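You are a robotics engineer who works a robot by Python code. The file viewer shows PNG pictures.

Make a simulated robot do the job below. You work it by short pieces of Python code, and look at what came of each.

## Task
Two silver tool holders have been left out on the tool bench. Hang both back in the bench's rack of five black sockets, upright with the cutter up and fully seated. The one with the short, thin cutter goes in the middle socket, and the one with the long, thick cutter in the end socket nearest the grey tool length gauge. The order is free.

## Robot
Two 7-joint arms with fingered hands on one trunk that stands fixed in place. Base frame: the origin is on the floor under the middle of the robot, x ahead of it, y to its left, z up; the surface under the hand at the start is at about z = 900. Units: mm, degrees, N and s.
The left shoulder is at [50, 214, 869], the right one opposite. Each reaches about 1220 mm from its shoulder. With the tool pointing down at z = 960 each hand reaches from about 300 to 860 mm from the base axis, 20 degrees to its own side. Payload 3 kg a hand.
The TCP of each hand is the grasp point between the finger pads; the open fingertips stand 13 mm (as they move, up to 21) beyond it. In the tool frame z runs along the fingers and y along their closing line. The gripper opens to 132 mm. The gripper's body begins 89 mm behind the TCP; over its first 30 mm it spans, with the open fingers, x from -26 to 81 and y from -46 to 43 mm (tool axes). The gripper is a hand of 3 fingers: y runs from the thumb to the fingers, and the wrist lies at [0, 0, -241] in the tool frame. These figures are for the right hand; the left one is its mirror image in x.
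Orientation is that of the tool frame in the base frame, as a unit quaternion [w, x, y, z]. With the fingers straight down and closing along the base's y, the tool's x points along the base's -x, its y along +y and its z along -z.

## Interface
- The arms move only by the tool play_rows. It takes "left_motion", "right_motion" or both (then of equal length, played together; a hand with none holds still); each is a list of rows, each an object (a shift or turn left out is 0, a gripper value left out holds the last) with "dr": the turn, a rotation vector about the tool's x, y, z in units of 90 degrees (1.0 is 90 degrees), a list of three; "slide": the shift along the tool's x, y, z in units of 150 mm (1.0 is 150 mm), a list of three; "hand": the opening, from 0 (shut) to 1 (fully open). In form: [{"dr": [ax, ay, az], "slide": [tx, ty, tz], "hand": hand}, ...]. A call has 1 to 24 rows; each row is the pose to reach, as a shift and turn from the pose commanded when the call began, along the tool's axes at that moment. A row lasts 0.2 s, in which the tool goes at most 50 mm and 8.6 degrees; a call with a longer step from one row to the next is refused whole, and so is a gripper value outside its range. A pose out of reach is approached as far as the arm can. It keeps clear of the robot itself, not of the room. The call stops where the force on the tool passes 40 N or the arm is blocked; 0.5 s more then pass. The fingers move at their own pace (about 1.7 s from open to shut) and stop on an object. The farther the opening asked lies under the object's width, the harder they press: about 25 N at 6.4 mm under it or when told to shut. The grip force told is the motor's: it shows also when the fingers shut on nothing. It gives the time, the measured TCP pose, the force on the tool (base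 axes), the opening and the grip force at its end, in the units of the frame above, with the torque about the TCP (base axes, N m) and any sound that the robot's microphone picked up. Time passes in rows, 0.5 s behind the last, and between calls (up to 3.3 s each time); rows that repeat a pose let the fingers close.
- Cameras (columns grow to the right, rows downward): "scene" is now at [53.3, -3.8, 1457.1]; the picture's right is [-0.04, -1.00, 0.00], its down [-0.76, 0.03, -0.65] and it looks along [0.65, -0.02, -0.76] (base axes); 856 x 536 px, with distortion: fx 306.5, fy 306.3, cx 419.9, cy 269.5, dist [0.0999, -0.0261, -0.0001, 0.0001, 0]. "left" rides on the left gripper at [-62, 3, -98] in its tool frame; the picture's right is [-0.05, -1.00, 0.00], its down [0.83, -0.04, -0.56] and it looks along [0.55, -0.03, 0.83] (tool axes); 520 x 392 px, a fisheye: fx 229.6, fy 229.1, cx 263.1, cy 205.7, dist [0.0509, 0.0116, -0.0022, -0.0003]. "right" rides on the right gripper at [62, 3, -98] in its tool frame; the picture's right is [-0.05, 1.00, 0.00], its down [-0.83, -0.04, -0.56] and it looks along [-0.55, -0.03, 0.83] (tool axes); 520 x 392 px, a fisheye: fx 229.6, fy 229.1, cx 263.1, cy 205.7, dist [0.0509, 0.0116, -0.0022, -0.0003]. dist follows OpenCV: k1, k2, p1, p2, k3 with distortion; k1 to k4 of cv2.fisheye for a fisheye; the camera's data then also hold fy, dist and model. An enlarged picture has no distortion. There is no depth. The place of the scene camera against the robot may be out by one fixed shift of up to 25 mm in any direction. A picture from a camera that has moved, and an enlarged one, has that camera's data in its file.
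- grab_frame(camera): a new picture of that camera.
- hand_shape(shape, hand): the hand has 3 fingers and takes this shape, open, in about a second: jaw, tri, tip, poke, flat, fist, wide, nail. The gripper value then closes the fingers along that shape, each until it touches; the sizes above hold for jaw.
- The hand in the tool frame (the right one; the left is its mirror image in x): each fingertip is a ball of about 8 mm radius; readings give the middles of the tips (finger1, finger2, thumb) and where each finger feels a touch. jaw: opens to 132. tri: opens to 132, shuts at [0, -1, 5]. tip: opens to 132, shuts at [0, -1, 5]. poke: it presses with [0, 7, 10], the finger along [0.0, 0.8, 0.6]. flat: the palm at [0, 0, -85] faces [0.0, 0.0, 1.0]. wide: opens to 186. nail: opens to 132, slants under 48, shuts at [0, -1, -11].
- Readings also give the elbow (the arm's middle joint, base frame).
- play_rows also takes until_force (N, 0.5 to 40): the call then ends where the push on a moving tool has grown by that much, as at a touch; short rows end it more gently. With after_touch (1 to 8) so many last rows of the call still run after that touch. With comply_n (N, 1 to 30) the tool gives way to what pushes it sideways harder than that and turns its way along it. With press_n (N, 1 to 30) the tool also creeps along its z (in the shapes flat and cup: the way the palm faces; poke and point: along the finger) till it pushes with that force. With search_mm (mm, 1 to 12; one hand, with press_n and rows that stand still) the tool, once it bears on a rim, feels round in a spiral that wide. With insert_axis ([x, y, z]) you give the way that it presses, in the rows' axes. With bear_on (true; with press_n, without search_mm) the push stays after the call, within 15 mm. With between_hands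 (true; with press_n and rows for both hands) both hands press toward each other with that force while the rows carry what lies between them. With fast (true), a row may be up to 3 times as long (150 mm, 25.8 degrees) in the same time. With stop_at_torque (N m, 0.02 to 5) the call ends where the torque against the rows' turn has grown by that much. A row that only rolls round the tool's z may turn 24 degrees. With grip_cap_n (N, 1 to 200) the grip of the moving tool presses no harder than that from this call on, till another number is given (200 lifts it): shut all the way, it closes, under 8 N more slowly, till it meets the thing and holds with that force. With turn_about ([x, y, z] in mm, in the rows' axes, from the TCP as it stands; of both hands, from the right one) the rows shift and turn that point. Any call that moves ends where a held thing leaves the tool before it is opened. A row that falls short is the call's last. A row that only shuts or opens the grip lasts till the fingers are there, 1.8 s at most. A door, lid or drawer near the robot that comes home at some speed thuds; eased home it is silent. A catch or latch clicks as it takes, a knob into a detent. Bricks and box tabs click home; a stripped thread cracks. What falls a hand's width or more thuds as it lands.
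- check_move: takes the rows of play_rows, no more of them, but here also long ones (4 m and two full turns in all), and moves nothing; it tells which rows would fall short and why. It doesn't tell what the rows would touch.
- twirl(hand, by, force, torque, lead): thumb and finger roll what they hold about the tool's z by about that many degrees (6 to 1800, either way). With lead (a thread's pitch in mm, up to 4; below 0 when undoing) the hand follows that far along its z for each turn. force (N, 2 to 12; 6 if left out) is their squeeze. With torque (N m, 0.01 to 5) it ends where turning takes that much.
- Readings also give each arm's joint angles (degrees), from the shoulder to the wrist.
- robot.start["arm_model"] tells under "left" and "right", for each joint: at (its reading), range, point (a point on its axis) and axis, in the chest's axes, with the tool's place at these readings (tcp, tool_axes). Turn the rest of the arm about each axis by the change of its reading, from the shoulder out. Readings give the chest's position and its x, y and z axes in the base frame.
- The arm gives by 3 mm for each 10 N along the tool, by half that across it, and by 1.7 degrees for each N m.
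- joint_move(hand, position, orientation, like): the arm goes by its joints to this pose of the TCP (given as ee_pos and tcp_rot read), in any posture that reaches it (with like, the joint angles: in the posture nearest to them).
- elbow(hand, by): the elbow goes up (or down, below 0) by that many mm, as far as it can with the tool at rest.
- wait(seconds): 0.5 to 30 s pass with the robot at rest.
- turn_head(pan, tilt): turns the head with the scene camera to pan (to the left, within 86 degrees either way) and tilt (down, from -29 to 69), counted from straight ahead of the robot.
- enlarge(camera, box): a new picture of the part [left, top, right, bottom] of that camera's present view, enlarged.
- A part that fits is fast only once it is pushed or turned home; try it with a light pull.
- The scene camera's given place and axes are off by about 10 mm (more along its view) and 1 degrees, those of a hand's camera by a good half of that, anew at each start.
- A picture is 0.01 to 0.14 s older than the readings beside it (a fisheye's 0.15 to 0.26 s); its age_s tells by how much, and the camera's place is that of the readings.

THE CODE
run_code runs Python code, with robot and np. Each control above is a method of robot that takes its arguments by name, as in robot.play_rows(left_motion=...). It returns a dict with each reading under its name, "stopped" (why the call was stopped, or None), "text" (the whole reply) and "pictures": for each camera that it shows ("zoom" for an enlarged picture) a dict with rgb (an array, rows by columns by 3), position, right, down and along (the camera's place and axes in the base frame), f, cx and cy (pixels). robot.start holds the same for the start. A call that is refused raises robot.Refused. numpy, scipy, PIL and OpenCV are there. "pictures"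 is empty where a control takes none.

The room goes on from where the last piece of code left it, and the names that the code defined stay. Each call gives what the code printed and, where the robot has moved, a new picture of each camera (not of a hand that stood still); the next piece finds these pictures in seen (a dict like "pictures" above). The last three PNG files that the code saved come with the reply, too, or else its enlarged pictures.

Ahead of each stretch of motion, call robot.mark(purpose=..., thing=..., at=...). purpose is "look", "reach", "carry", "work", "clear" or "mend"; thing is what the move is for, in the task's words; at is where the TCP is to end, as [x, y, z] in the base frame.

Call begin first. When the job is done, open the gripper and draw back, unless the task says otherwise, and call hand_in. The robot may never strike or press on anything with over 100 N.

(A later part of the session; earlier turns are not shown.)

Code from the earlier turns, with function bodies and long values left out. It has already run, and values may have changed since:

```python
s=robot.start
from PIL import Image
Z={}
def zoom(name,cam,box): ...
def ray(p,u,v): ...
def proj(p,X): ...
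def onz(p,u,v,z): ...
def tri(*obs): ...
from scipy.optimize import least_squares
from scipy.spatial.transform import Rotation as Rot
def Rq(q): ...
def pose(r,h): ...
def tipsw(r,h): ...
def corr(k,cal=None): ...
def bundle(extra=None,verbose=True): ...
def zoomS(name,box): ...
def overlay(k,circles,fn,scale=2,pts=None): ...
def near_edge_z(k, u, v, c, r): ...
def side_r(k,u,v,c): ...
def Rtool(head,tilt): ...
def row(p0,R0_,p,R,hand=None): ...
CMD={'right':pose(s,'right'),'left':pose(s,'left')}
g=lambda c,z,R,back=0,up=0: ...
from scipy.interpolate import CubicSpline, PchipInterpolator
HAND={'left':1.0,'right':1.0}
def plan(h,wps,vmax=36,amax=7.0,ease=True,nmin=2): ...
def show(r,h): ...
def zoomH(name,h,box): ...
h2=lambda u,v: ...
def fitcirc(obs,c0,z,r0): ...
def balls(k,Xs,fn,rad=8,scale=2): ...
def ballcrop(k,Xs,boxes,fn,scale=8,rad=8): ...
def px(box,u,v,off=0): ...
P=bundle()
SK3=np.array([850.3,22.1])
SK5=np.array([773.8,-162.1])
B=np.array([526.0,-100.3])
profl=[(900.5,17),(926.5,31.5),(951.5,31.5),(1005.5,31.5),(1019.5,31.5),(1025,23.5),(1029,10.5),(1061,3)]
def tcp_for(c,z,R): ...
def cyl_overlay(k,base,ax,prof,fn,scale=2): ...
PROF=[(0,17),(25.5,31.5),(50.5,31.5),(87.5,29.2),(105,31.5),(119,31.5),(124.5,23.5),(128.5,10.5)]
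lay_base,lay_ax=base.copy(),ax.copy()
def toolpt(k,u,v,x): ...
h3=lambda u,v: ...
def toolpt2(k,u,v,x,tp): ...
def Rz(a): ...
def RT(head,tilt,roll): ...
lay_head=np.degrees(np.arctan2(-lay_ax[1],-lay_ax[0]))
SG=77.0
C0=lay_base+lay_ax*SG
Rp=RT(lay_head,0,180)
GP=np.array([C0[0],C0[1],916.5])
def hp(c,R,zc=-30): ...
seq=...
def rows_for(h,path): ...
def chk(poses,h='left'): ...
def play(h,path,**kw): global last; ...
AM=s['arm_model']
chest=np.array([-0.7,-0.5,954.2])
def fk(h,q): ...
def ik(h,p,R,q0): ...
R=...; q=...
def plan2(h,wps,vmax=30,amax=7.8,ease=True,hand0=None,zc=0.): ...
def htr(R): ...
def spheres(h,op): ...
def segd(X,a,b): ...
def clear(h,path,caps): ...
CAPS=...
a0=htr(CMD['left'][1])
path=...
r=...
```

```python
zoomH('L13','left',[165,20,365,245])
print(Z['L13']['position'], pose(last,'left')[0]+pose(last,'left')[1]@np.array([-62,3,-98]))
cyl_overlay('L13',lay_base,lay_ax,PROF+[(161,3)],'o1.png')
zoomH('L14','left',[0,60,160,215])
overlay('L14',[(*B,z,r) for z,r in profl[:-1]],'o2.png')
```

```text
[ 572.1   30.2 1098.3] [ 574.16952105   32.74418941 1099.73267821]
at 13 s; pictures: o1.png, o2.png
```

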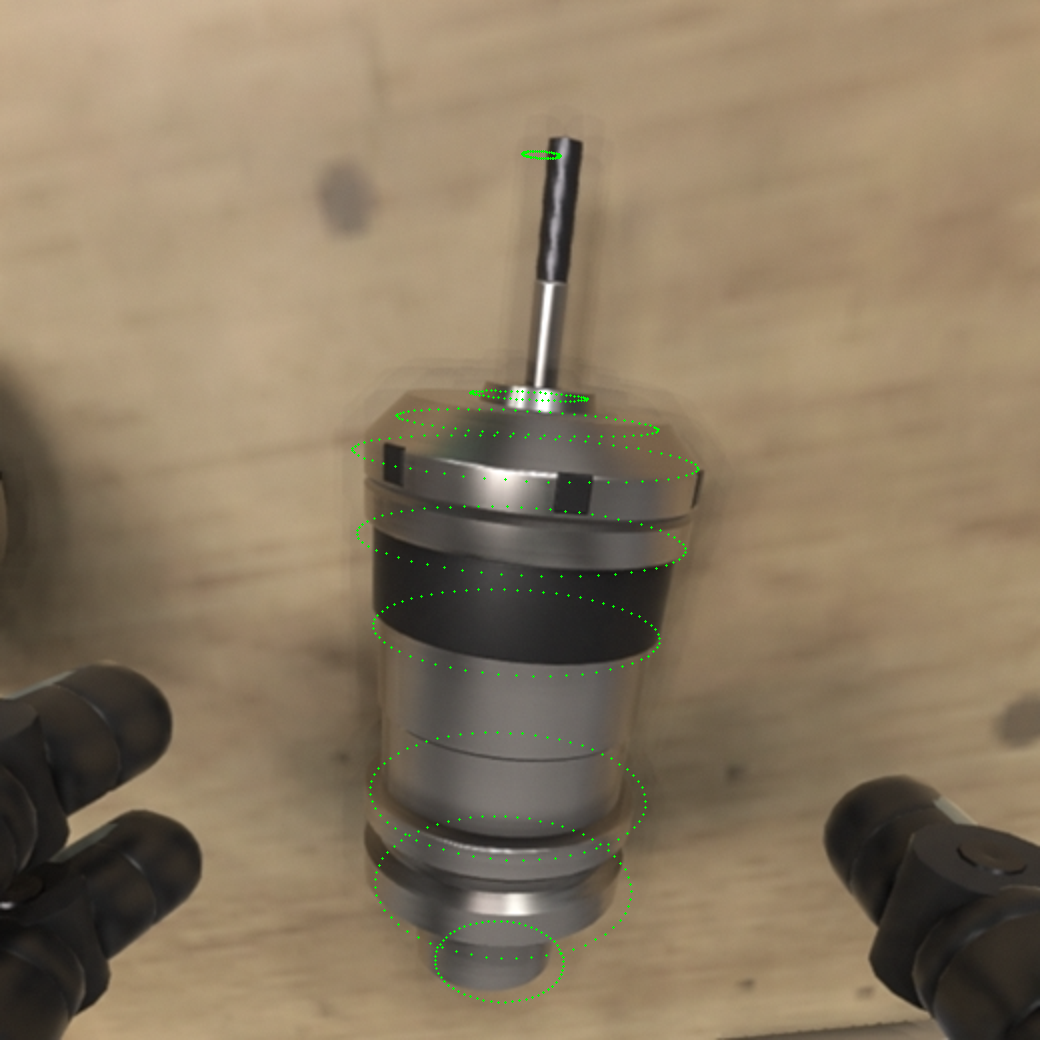

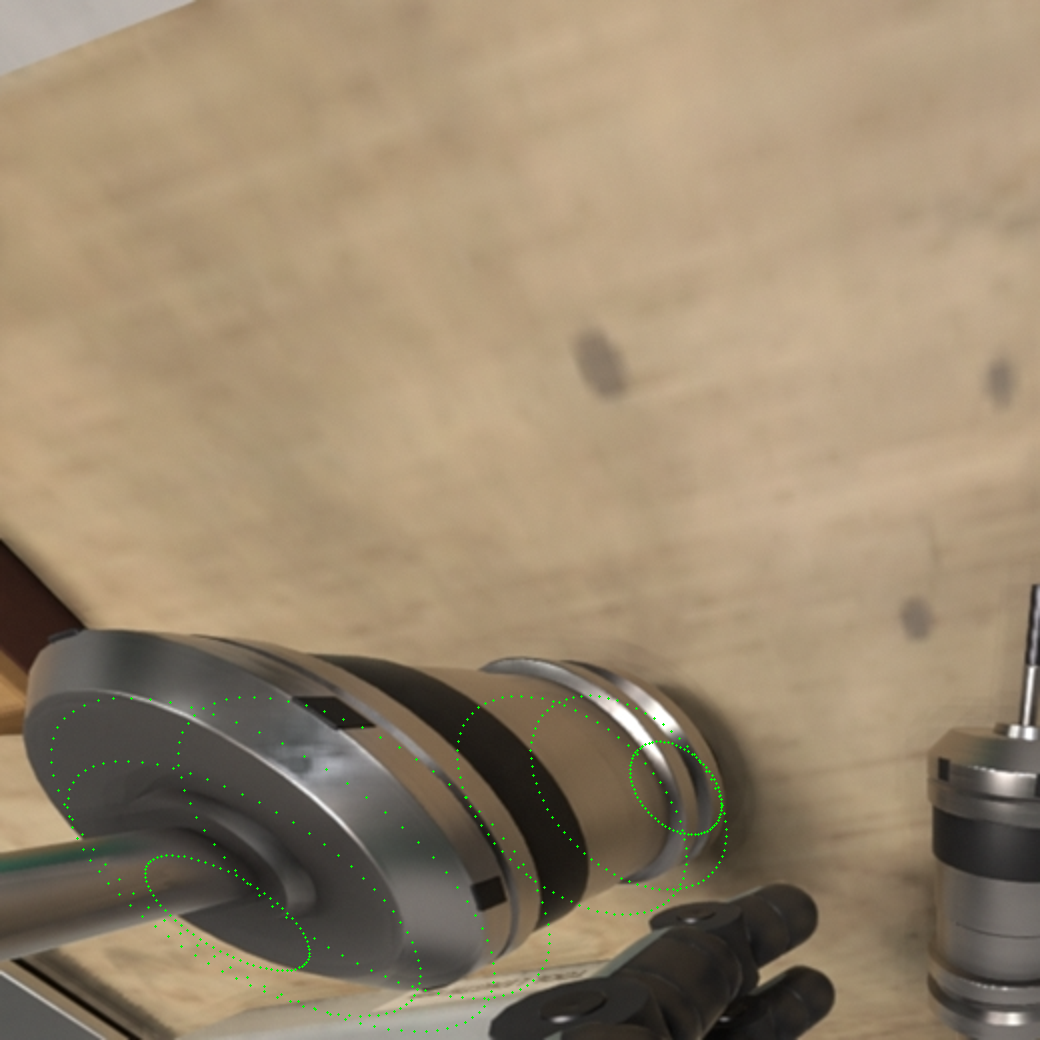

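```python
def campose(p,h):
    # tool pose implied by a hand picture's data
    p0=s['pictures'][h];P0,R0_=pose(s,h)
    M0=np.array([p0['right'],p0['down'],p0['along']]).T;M=np.array([p['right'],p['down'],p['along']]).T
    U,_,Vt=np.linalg.svd(M@M0.T@R0_);R=U@Vt
    return np.array(p['position'])-R@(R0_.T@(p0['position']-P0)),R
pp,RR=campose(Z['L13'],'left');print(pp,np.degrees(Rot.from_matrix(RR@CMD['left'][1].T).as_rotvec()),CMD['left'][0])
print(pose(s,'left')[1].T@(s['pictures']['left']['position']-pose(s,'left')[0]))
zoomS('S13',[385,195,490,285])
im=overlay('S13',[(*B,z,r) for z,r in profl[:-1]],'o1.png')
zoomH('L15','left',[150,235,410,345])
overlay('L15',[(*SK5,940,21),(*SK3,940,21),(*((SK3+SK5)/2),940,21),(*P['rs1'],3),(*P['rs2'],3)],'o2.png')
cyl_overlay('S13',lay_base,lay_ax,PROF+[(161,3)],'o3.png')
```

```text
[ 622.67717882   -4.09796396 1001.67604515] [-0.26601093  0.09212473 -0.27796839] [ 624.83547371   -4.79365016 1001.5       ]
[-60.900874     3.28383103 -96.7       ]
S13 {'position': [53.3, -3.8, 1457.1], 'right': [-0.0364, -0.9993, 0.0], 'down': [-0.761, 0.0277, -0.6482], 'along': [0.6478, -0.0236, -0.7615], 'f': 1834.7, 'cx': 323.6, 'cy': 443.6, 'age_s': 0.038, 'rgb': (537, 856, 3)}
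at 13 s; pictures: o1.png, o2.png, o3.png
```

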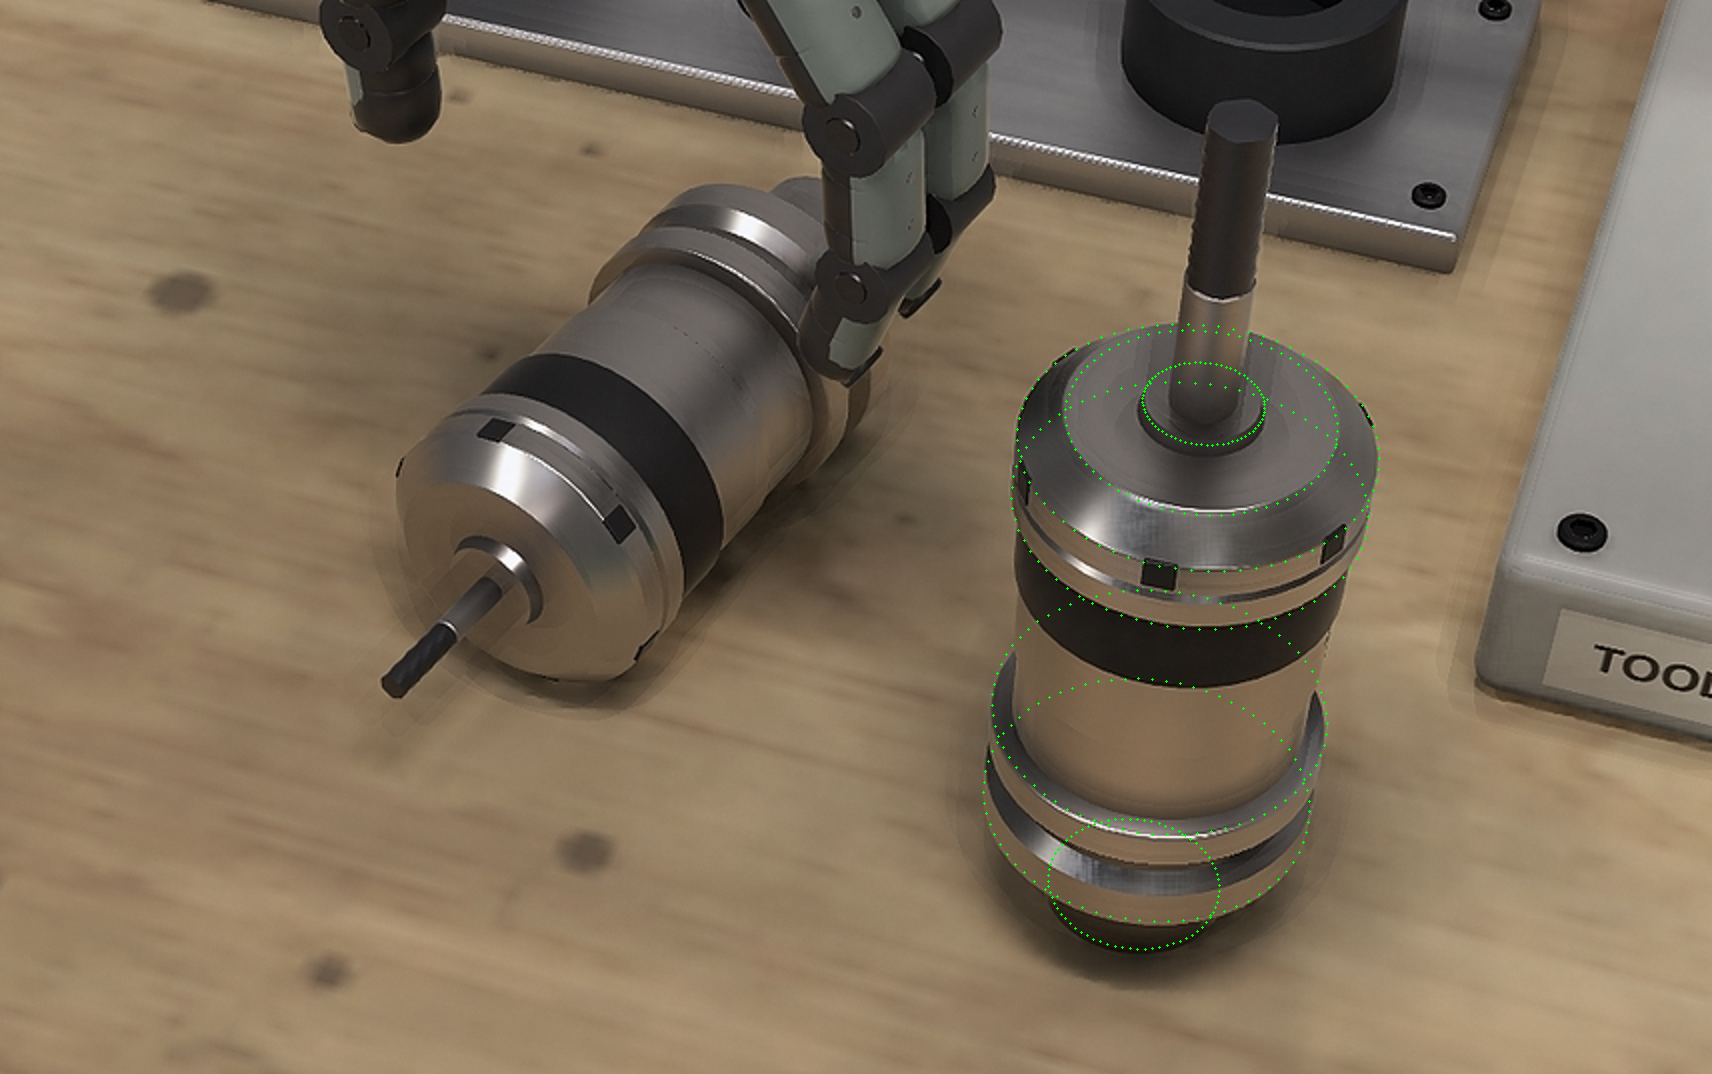

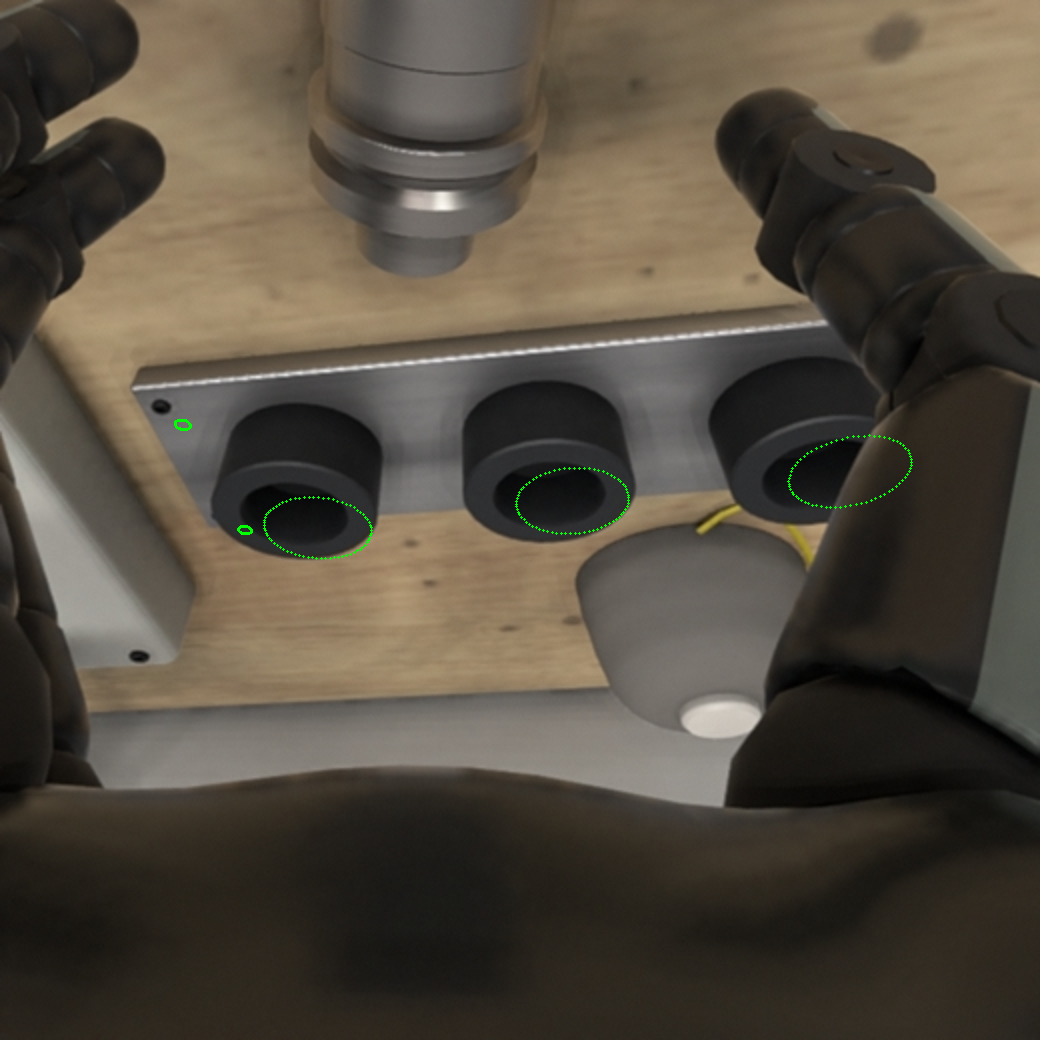

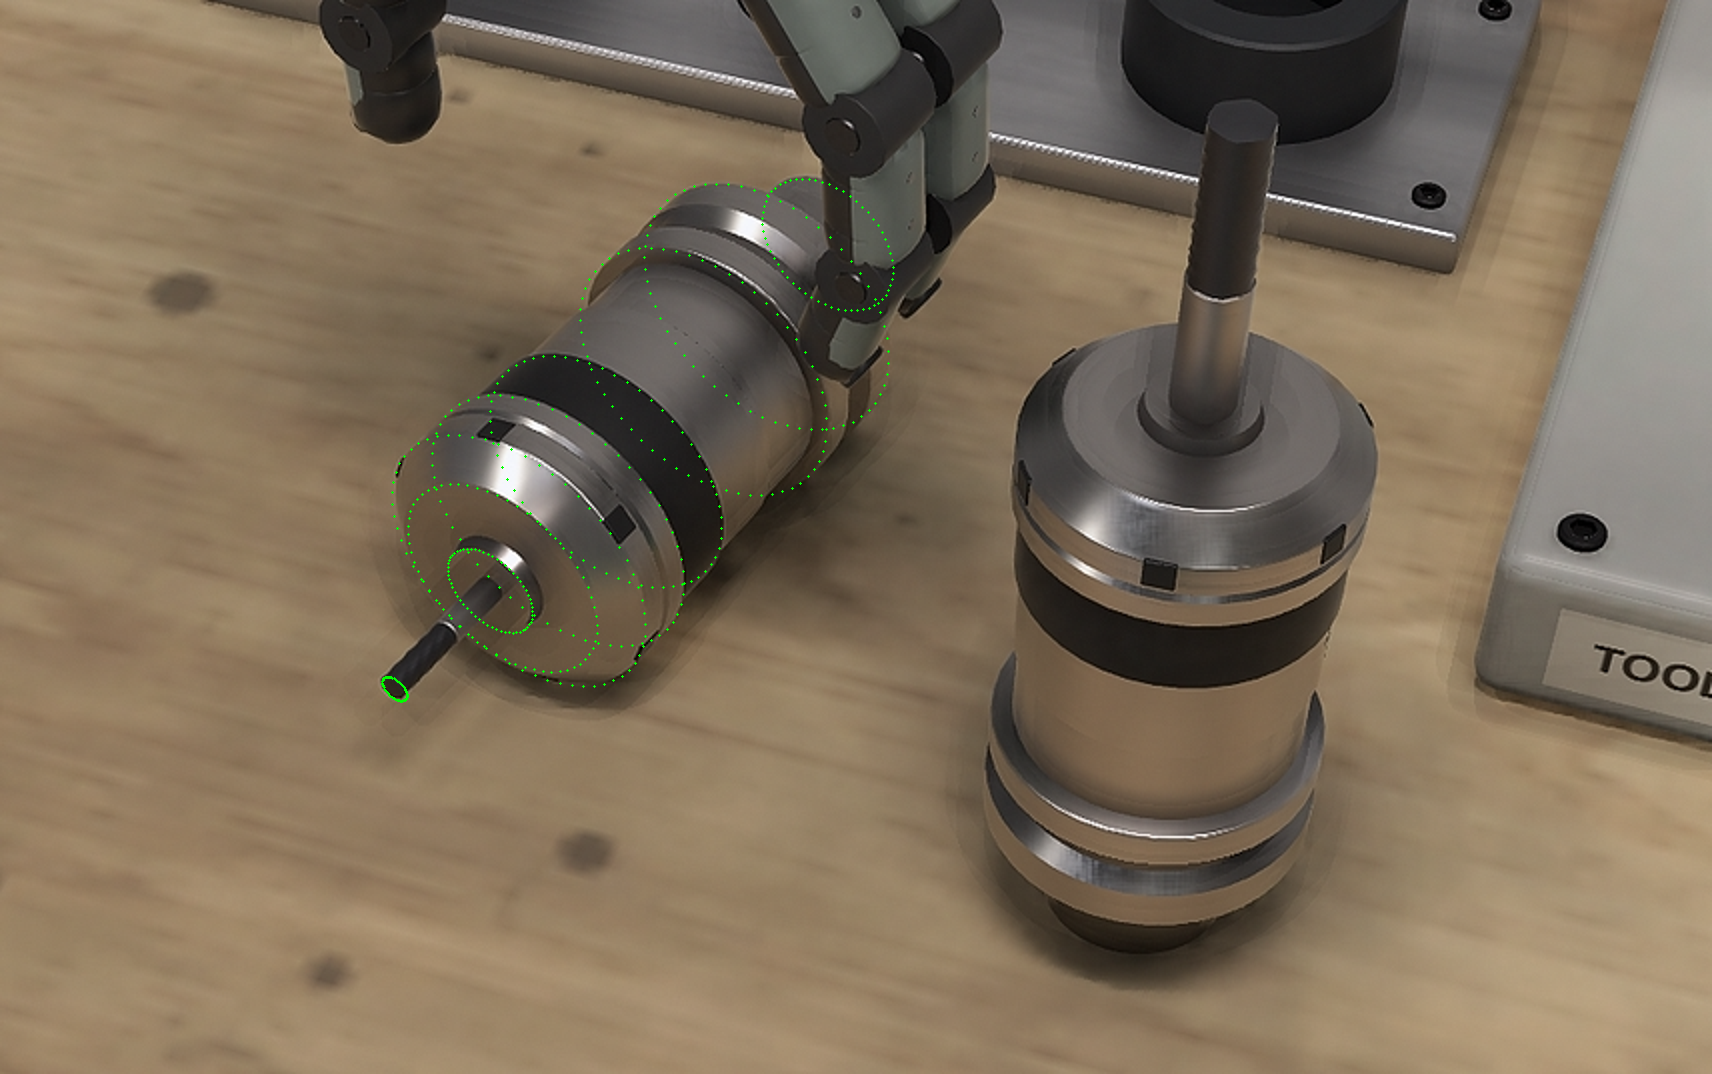

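```python
def pnp(obs,h,prior=(6,2.5)):
    """obs: (k,u,v,X); returns the rigid correction of the tool (about its TCP, base axes)"""
    p0,R0_=campose(Z[obs[0][0]],h)
    def cam(k,x):
        p=corr(k);dR=Rot.from_rotvec(np.radians(x[3:])).as_matrix()
        p['position']=p0+dR@(p['position']-p0)+x[:3]
        for a in('right','down','along'): p[a]=dR@p[a]
        return p
    def res(x):
        r=[]
        for k,u,v,X in obs:
            o,d=ray(cam(k,x),u,v);w=X-o;r+=list(np.cross(d,w/np.linalg.norm(w))/0.002)
        return np.r_[r,x[:3]/prior[0],x[3:]/prior[1]]
    so=least_squares(res,np.zeros(6));x=so.x
    print('shift',x[:3].round(1),'turn',x[3:].round(2),'res',np.linalg.norm(so.fun[:-6].reshape(-1,3),axis=1).round(1))
    return p0+x[:3],Rot.from_rotvec(np.radians(x[3:])).as_matrix()@R0_,(lambda k:cam(k,x))
KN=lambda k,u,v:onz(corr(k),u,v,900.7)
K1=KN('S13',*h2(585,851));K2=KN('S13',*h2(327,971));K3=KN('S13',*h2(182,293))
print(K1,K2,K3,proj(corr('L13'),[K1,K2,K3])*2,proj(corr('L14'),[K1,K2,K3])*2,proj(corr('L15'),[K1,K2,K3])*2)
obs=[('L15',*h2(162,406),P['rs1']),('L15',*h2(139,656),P['G3']),('L15',*h2(721,719),P['valve']),('L15',*h2(894,37),K3),
     ('L13',*h2(346,199),K1),('L14',*h2(1000,380),K2),('L13',*h2(566,139),lay_base+lay_ax*161),('L15',*h2(549,492),np.r_[(SK3+SK5)/2,940])]
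tp,tR,camf=pnp(obs,'left')
print(tp,tR.round(3),'true heading',np.degrees(np.arctan2(tR[1,0],tR[0,0])))
```

```text
[539.97460218   8.76687526 900.7       ] [511.6309703   60.39951755 900.7       ] [715.24703998  95.87605291 900.7       ] [[ 328.76837472  223.19810993]
 [ 461.22877084 -202.31146277]
 [1037.95501684  707.95198524]] [[ 906.81453265  632.60427421]
 [ 981.89562402  391.41729271]
 [1308.79511429  907.37206195]] [[ 277.28910956 -401.45093675]
 [ 394.40795726 -777.67803788]
 [ 904.33783333   27.15879841]]
shift [ 2.2 -0.8  2.4] turn [-0.29  0.07  2.46] res [0.2 0.2 1.3 0.6 0.3 1.6 1.5 1.7]
[ 624.88785463   -4.91543919 1004.07442394] [[ 0.826 -0.564 -0.002]
 [-0.564 -0.826 -0.01 ]
 [ 0.003  0.009 -1.   ]] true heading -34.33953623652165
at 13 s; pictures: none, as the robot has not moved
```

```python
Rg=RT(lay_head-2.0,0,180)
G2=np.array([GP[0],GP[1],915.5])
robot.mark(purpose='mend',thing='tool holder with the short, thin cutter',at=G2.round(0).tolist())
path=plan2('left',[(CMD['left'][0],(lay_head,0,180),0.72),(G2,(lay_head-2,0,180),0.62)],vmax=24)
path+=[(G2,Rg,0.0),(G2,Rg,0.0),(G2,Rg,0.0)]
r=play('left',path)
```

```text
t 16.9 stopped None | pos [625.1  -3.8 914. ] err [ 0.3  1.  -1.5] rot err [-0.1   0.4   0.35]
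 F [-1.5, -2.5, -0.4] T [-0.24, 0.15, 0.08] w 38.3 grip 24.5 tips [[-11.5, 28.1, 4.9], [12.9, 27.3, 5.4], [0.0, -25.9, 3.0]]
 other: {'left_mean force': [-1.14, -1.66, 0.2], 'left_touch': [[-12.1, 25.3, 4.1], [11.6, 25.4, 4.3], [-0.7, -24.2, -5.9]], 'right_mean force': [-0.17, -0.39, 0.13], "left joints allow a turn about the tool's z of": [70.0, -270.0]} joints [-55.4, 10.9, 26.7, 14.5, -43.1, 26.4, -98.6] elbow [428.4, 110.0, 1296.4]
[]
at 17 s; pictures: scene, left
```

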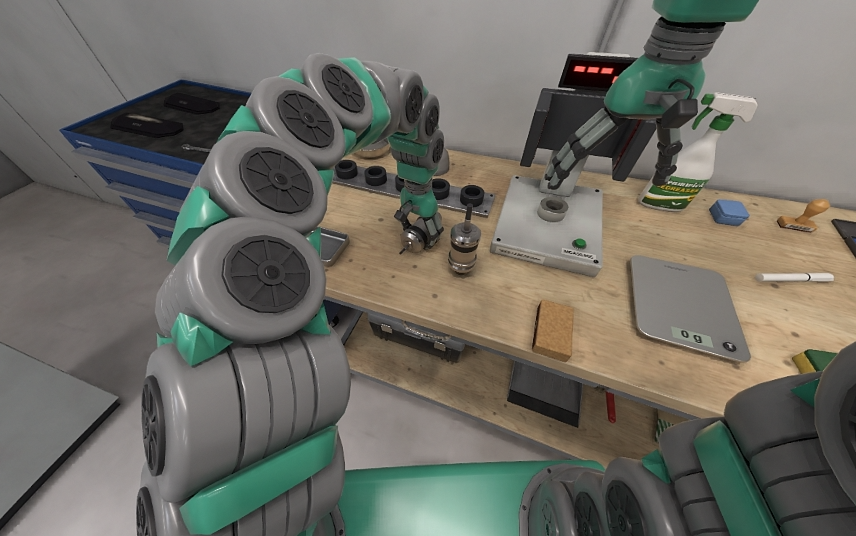

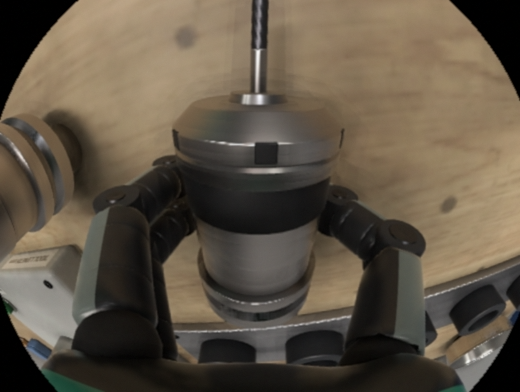

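```python
zoomH('L16','left',[150,60,370,330]);grasp2=last
G3=G2+[0,0,25]
robot.mark(purpose='mend',thing='tool holder with the short, thin cutter',at=G3.round(0).tolist())
path=[(G2+[0,0,dz],Rg,None) for dz in (3,8,14,20,25,25,25,25)]
r=play('left',path)
```

```text
t 18.6 stopped None | pos [624.   -3.2 940.4] err [-0.8  1.6 -0.1] rot err [0.44 0.57 0.24]
 F [0.0, -0.9, -13.4] T [0.13, 0.15, 0.0] w 32.9 grip 24.9 tips [[-12.3, 17.3, 1.9], [12.3, 24.9, 6.7], [0.0, -22.7, 3.1]]
 other: {'left_mean force': [-0.31, -0.11, -12.98], 'left_touch': [[-9.0, 21.9, -8.9], [13.0, 22.1, 3.0], [1.9, -19.8, -5.4]], 'right_mean force': [-0.07, -0.06, 0.14], "left joints allow a turn about the tool's z of": [70.0, -270.0]} joints [-55.6, 10.6, 25.6, 13.8, -42.0, 27.7, -99.4] elbow [421.8, 110.4, 1313.3]
[]
at 19 s; pictures: scene, left, 074_zoom.png
```

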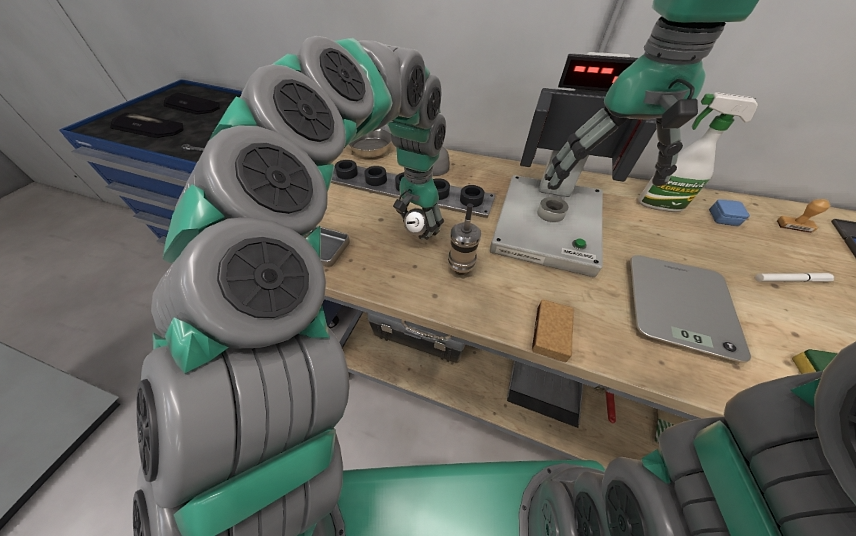

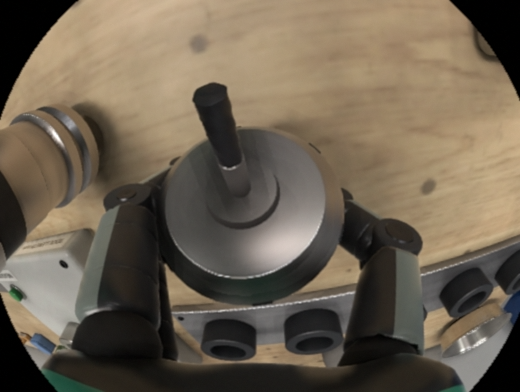

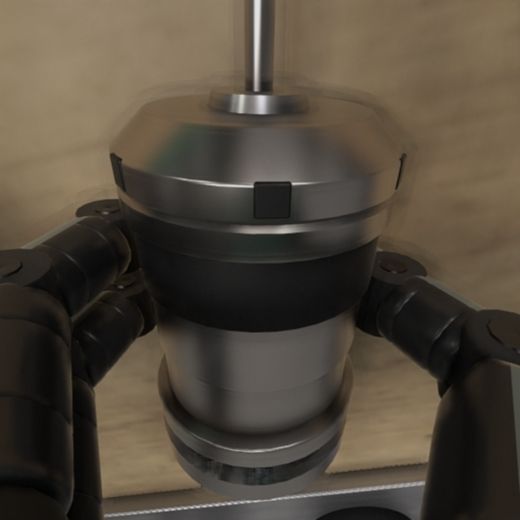

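```python
zoomS('S14',[380,185,460,255])
zoomH('L17','left',[140,70,370,320])
zoomH('R7','right',[390,130,500,240])
```

```text
S14 {'position': [53.4, -3.8, 1457.1], 'right': [-0.0364, -0.9993, 0.0], 'down': [-0.7611, 0.0277, -0.6481], 'along': [0.6477, -0.0236, -0.7616], 'f': 2367.2, 'cx': 427.0, 'cy': 648.1, 'age_s': 0.041, 'rgb': (537, 856, 3)}
at 19 s; pictures: 077_zoom.png, 078_zoom.png, 079_zoom.png
```

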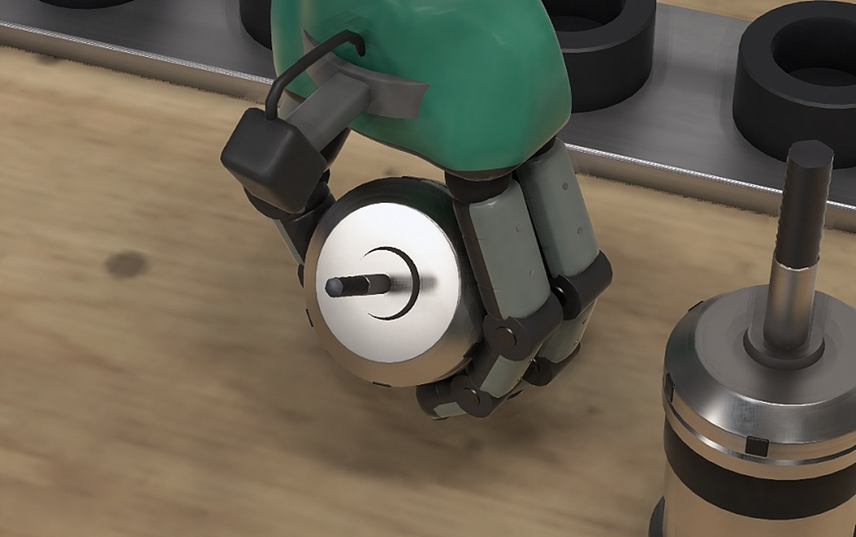

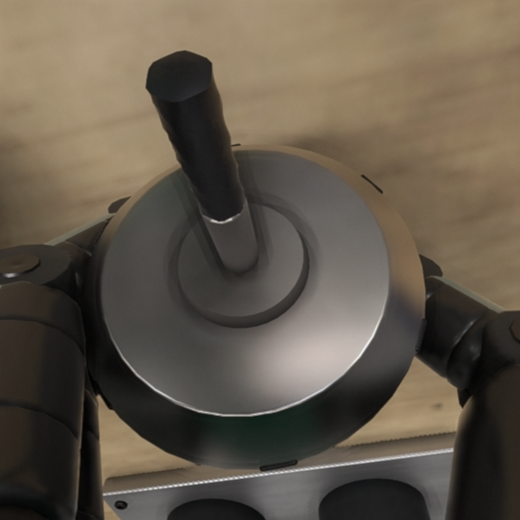

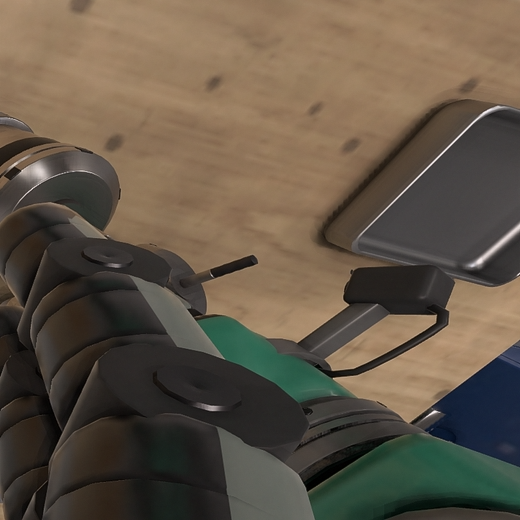

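```python
tipX,e1=tri((corr('S14'),333,287),(corr('R7'),256,260));colX,e2=tri((corr('S14'),384,283),(corr('R7'),185,281))
print(tipX,e1,colX,e2,np.linalg.norm(tipX-colX))
a=(tipX-colX)/np.linalg.norm(tipX-colX);b0=tipX-a*161
print('axis',a.round(3),'elev',np.degrees(np.arcsin(a[2])),'base',b0,'lowest shank',b0[2]-17*np.sqrt(1-a[2]**2),'lowest flange',b0[2]+25.5*a[2]-31.5*np.sqrt(1-a[2]**2))
# fit the holder in the left camera alone (tool frame)
def circ_res(p,pts,c,ax,r):
    out=[]
    for u,v in pts:
        o,d=ray(p,u,v);X=o+d*((c-o)@ax)/(d@ax);out.append(np.linalg.norm(X-c)-r)
    return out
def fit_holder(k,feats,c0,a0):
    p=corr(k)
    def unp(x):
        a=x[3:]/np.linalg.norm(x[3:]);return x[:3],a
    def res(x):
        b,a=unp(x);r=[np.linalg.norm(x[3:])-1]
        for sd,rad,pts in feats: r+=circ_res(p,pts,b+a*sd,a,rad)
        return r
    so=least_squares(res,np.r_[c0,a0]);print('res',np.round(so.fun,1));return unp(so.x)
bb,aa=fit_holder('L17',[(124.5,23.5,[(103,285),(240,415),(389,280),(300,165),(150,180),(330,385),(150,380)]),(128.5,10.5,[(178,262),(243,326),(304,258)]),(161.3,0.0,[(180,75)])],b0,a)
print(bb,aa,np.degrees(np.arcsin(aa[2])))
pt,Rt=campose(Z['L17'],'left');print('tool frame: base',(Rt.T@(bb-pt)).round(1),'axis',(Rt.T@aa).round(3),'s77',(Rt.T@(bb+aa*77-pt)).round(1))
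print('tool frame from tri: base',(Rt.T@(b0-pt)).round(1),'axis',(Rt.T@a).round(3))
cyl_overlay('S14',b0,a,PROF+[(161,3)],'o1.png');cyl_overlay('L17',bb,aa,PROF+[(161,3)],'o2.png')
```

```text
[ 575.1   20.8 1009.5] [0.5, 0.5] [595.8   5.6 991.4] [0.2, 0.2] 31.418784190353357
axis [-0.659  0.484  0.576] elev 35.17589563333798 base [681.17348712 -57.08971035 916.74975281] lowest shank 902.8541681780034 lowest flange 905.69230841468
res [-0.  -0.4 -0.1  0.4 -1.1  1.2  0.1 -0.8 -0.9  0.8 -0.4  0.6]
[682.36478066 -49.40285066 913.3430393 ] [-0.67568576  0.44492315  0.5877858 ] 36.00003910342954
tool frame: base [76.6 -2.4 25.7] axis [-0.814  0.073 -0.577] s77 [ 13.9   3.2 -18.7]
tool frame from tri: base [80.4  4.4 22.3] axis [-0.824  0.032 -0.565]
at 19 s; pictures: o1.png, o2.png
```

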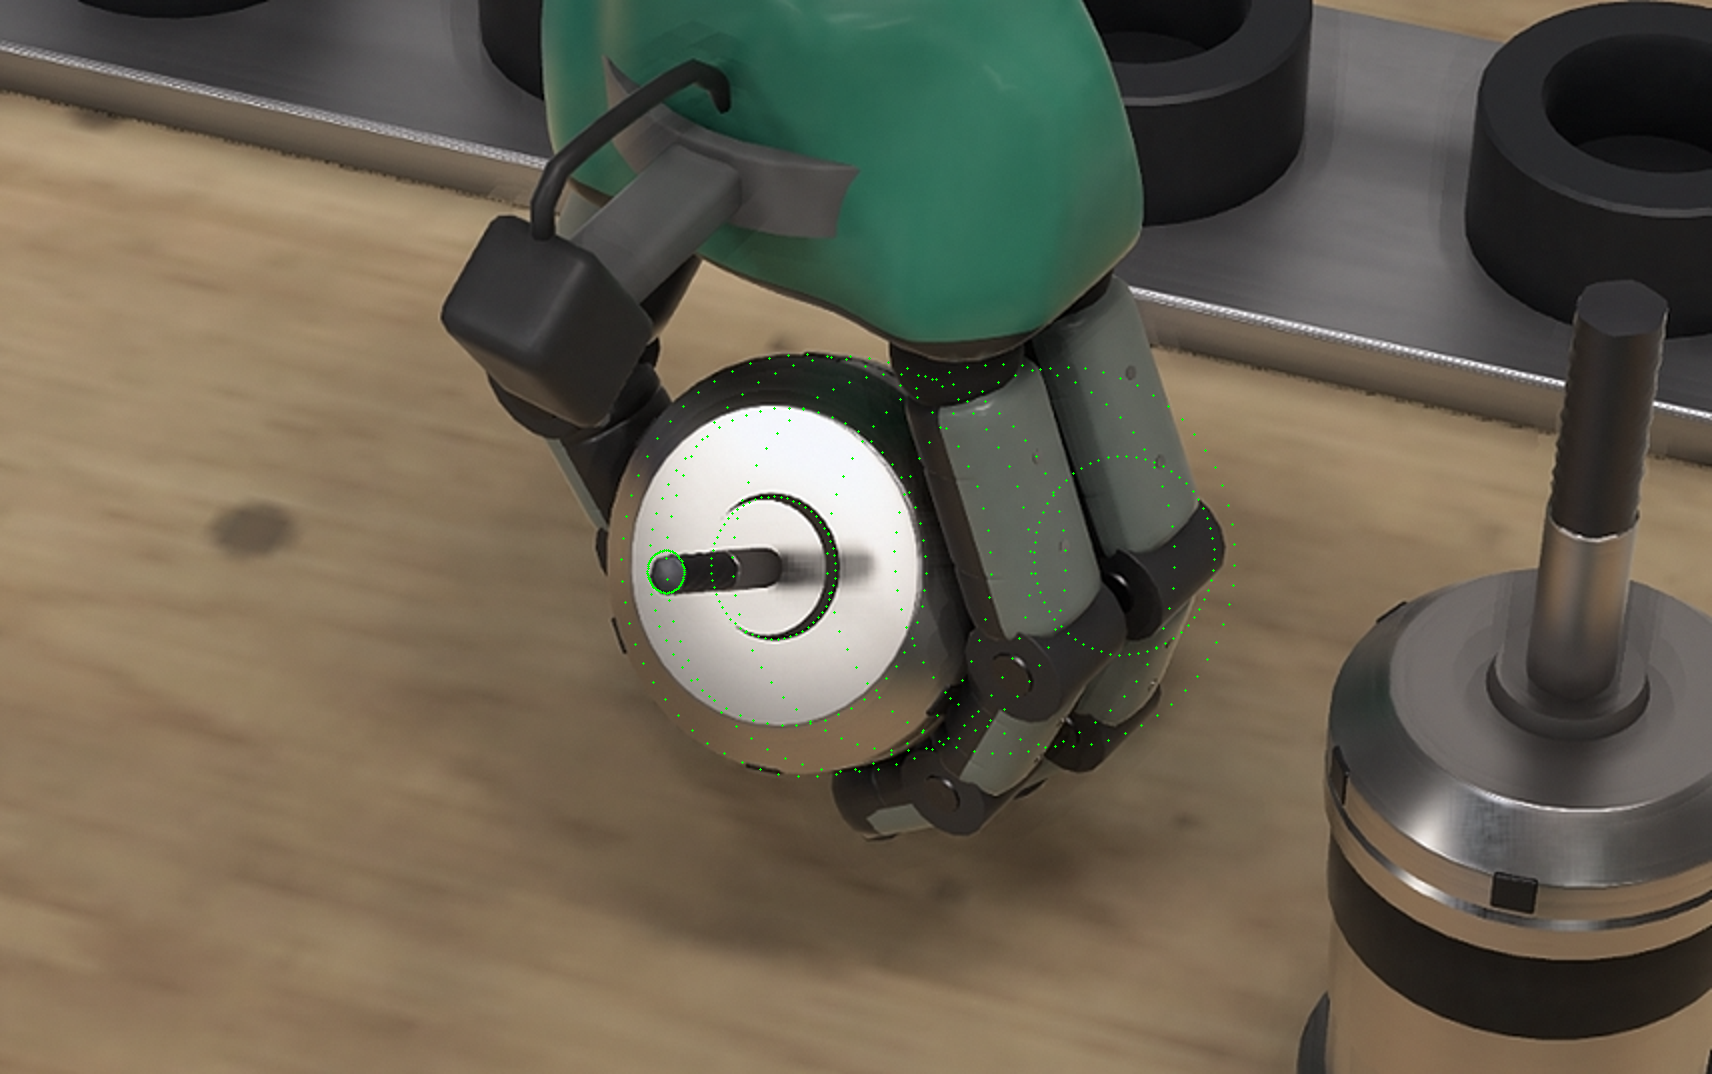

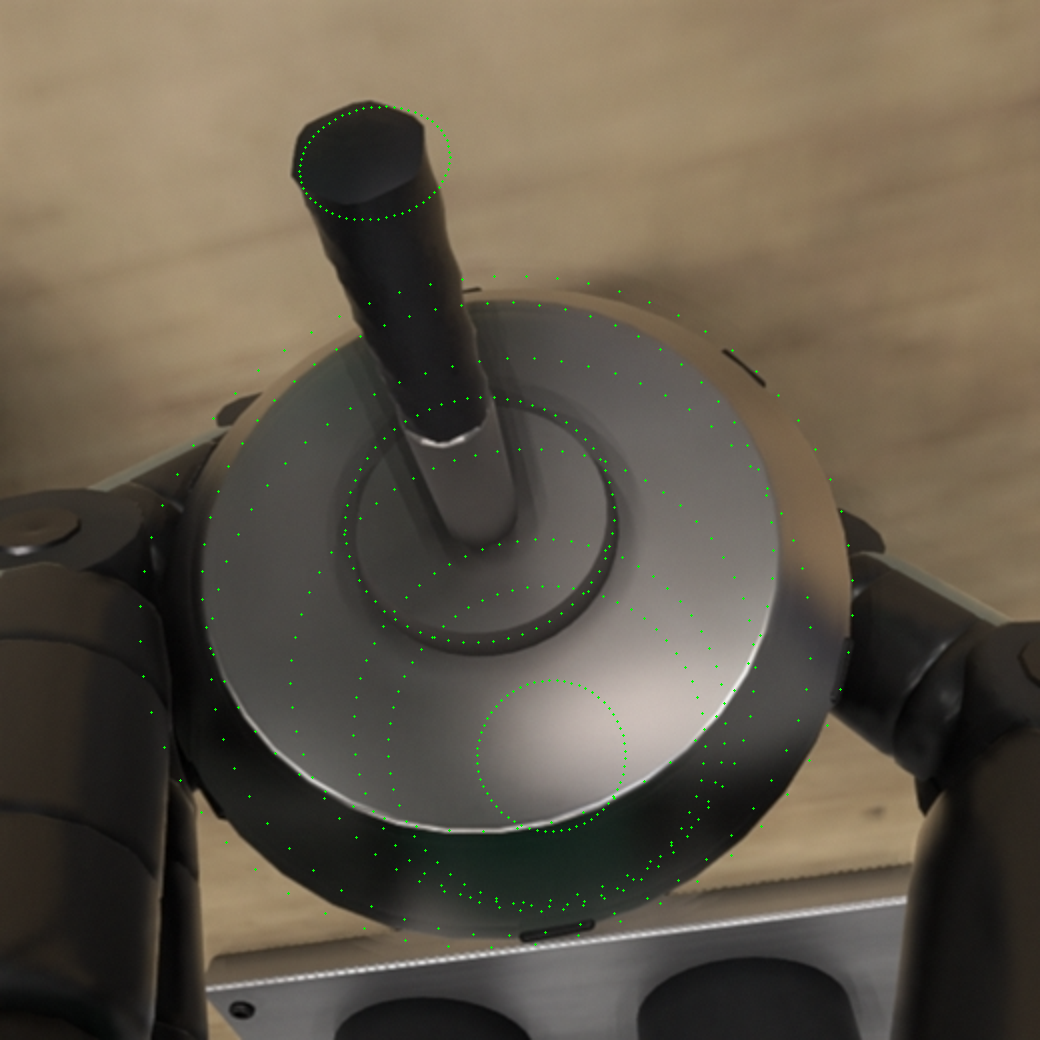

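```python
Pv=CMD['left'][0]+CMD['left'][1]@np.array([68.8,0,38.0]);print(Pv)
def stand_pose(head,t,dl,qx,qz):
    e=np.radians(t+dl);R=Rtool(head,t);d=np.array([np.cos(np.radians(head)),np.sin(np.radians(head)),0])
    u=-17*np.sin(e)+78*np.cos(e);w=17*np.cos(e)+78*np.sin(e)
    return Pv+u*d+[0,0,w]-R@np.array([qx,0,qz]),R
KEY=np.array([[lay_head-2+180,0,35,14.7,-20.7],[160,14,28,13,-24],[195,25,22,11.5,-28],[260,36,15,9,-34],[315,50,7,7,-41],[328,70,0,5,-46]])
def stand_path(K,amax=7.5,ease=True):
    d=np.linalg.norm(np.diff(K[:,:2],axis=0),axis=1);t=np.r_[0,np.cumsum(d)];f=PchipInterpolator(t,K)
    tt=np.linspace(0,t[-1],400);Q=f(tt);RR=Rot.from_matrix(np.array([Rtool(q[0],q[1]) for q in Q]))
    S=np.r_[0,np.cumsum(np.degrees((RR[:-1].inv()*RR[1:]).magnitude())/amax)]
    n=int(np.ceil(S[-1]+1.85));w=np.ones(n);w[0]=.4;w[-1]=.3;w[1]=.8;w[-2]=.65
    return [(*stand_pose(*q),0.0) for q in f(np.interp(np.cumsum(w)/w.sum()*S[-1],S,tt))]
print(stand_pose(*KEY[0])[0],CMD['left'][0])
full=stand_path(KEY,amax=11);print(len(full))
CAPS={'thickbody':((*B,900),(*B,1010),32),'thickcut':((*B,1010),(*B,1089),7),'fork':((677,-247,1080),(677,-247,1200),16),'fork2':((677,-247,1085),(790,-293,1085),16),'s4':((*(SK3+SK5)/2,900),(*(SK3+SK5)/2,925),36),'s5':((*SK5,900),(*SK5,925),36)}
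print(clear('left',[(p,R,0.3) for p,R,_ in full],CAPS))
for p,R,_ in full[::2]: print(p.round(0),(p-R[:,2]*241).round(0))
r=chk(full)
```

```text
[678.66415822 -47.64120231 902.5       ]
[624.80178381  -4.76683305 940.46454679] [624.83547371  -4.79365016 940.5       ]
21
{'thickbody': (np.float64(37.0), 2, 8), 'thickcut': (np.float64(52.0), 4, 0), 'fork': (np.float64(105.0), 10, 0), 'fork2': (np.float64(105.0), 11, 0), 's4': (np.float64(26.0), 17, 5), 's5': (np.float64(30.0), 14, 5), 'table': (27, 0, 4)}
[623.  -8. 942.] [ 633.  -16. 1183.]
[617. -26. 947.] [ 673.  -46. 1181.]
[615. -49. 950.] [ 703.  -47. 1174.]
[620. -71. 951.] [ 720.  -31. 1167.]
[633. -91. 951.] [ 721.   -8. 1160.]
[ 652. -105.  951.] [ 708.   15. 1153.]
[ 674. -111.  952.] [ 685.   34. 1144.]
[ 698. -109.  953.] [ 651.   42. 1134.]
[718. -98. 955.] [ 610.   40. 1120.]
[727. -83. 964.] [ 558.   41. 1082.]
[726. -77. 971.] [ 534.   43. 1053.]
every row is in reach
at 19 s; pictures: scene
```

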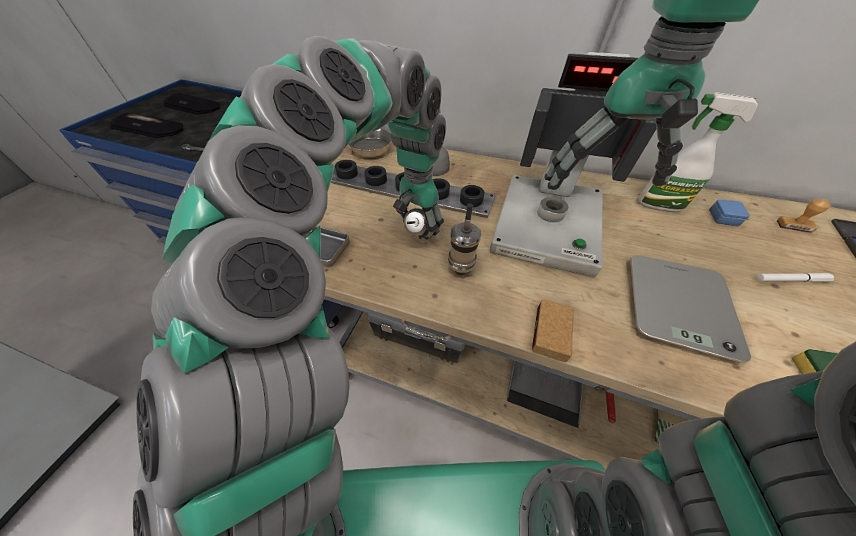

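```python
full=stand_path(KEY,amax=6.5);print(len(full))
robot.mark(purpose='mend',thing='tool holder with the short, thin cutter',at=full[-1][0].round(0).tolist())
n1=12
r=play('left',full[:n1]+[full[n1-1]])
print(htr(full[n1-1][1]))
```

```text
34
t 21.6 stopped None | pos [622.1 -75.3 953.4] err [-0.5  0.7  2.4] rot err [-0.25  0.5  -0.05]
 F [-1.6, -1.4, -9.0] T [-0.04, 0.13, -0.05] w 24.7 grip 25.0 tips [[-11.4, 12.3, 3.0], [12.8, 15.6, 3.2], [-0.1, -14.2, 0.3]]
 other: {'left_touch': [[-10.2, 31.7, -22.1], [12.3, 19.4, -6.6], [0.7, -20.6, -19.1]], "left joints allow a turn about the tool's z of": [130.0, -210.0]} joints [-31.8, 20.2, 10.2, 5.4, 9.6, 39.0, -44.7] elbow [512.2, 64.6, 1258.5]
[]
(np.float64(-153.13473713447462), np.float64(27.401692815506145), np.float64(-1.2797828069613227e-14))
at 22 s; pictures: scene, left
```

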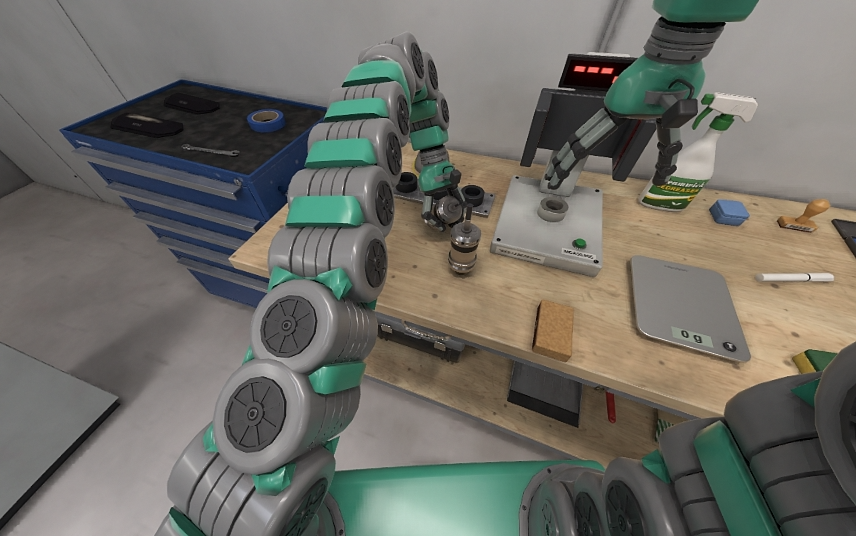

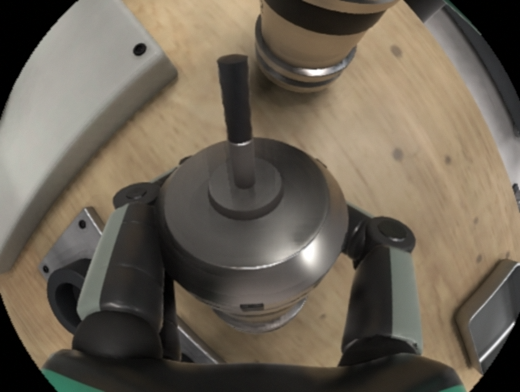

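```python
zoomH('L18','left',[140,45,370,345])
pt,Rt=campose(Z['L18'],'left')
g0=pt+Rt@np.array([84,0,0.]);a0_=Rt@np.array([-.93,0,-.36])
cyl_overlay('L18',g0,a0_,PROF+[(161,3)],'o1.png')
Image.fromarray(Z['L18']['rgb']).resize((1040,1040),Image.BICUBIC).save('o2.png')
```

```text
at 22 s; pictures: o1.png, o2.png
```

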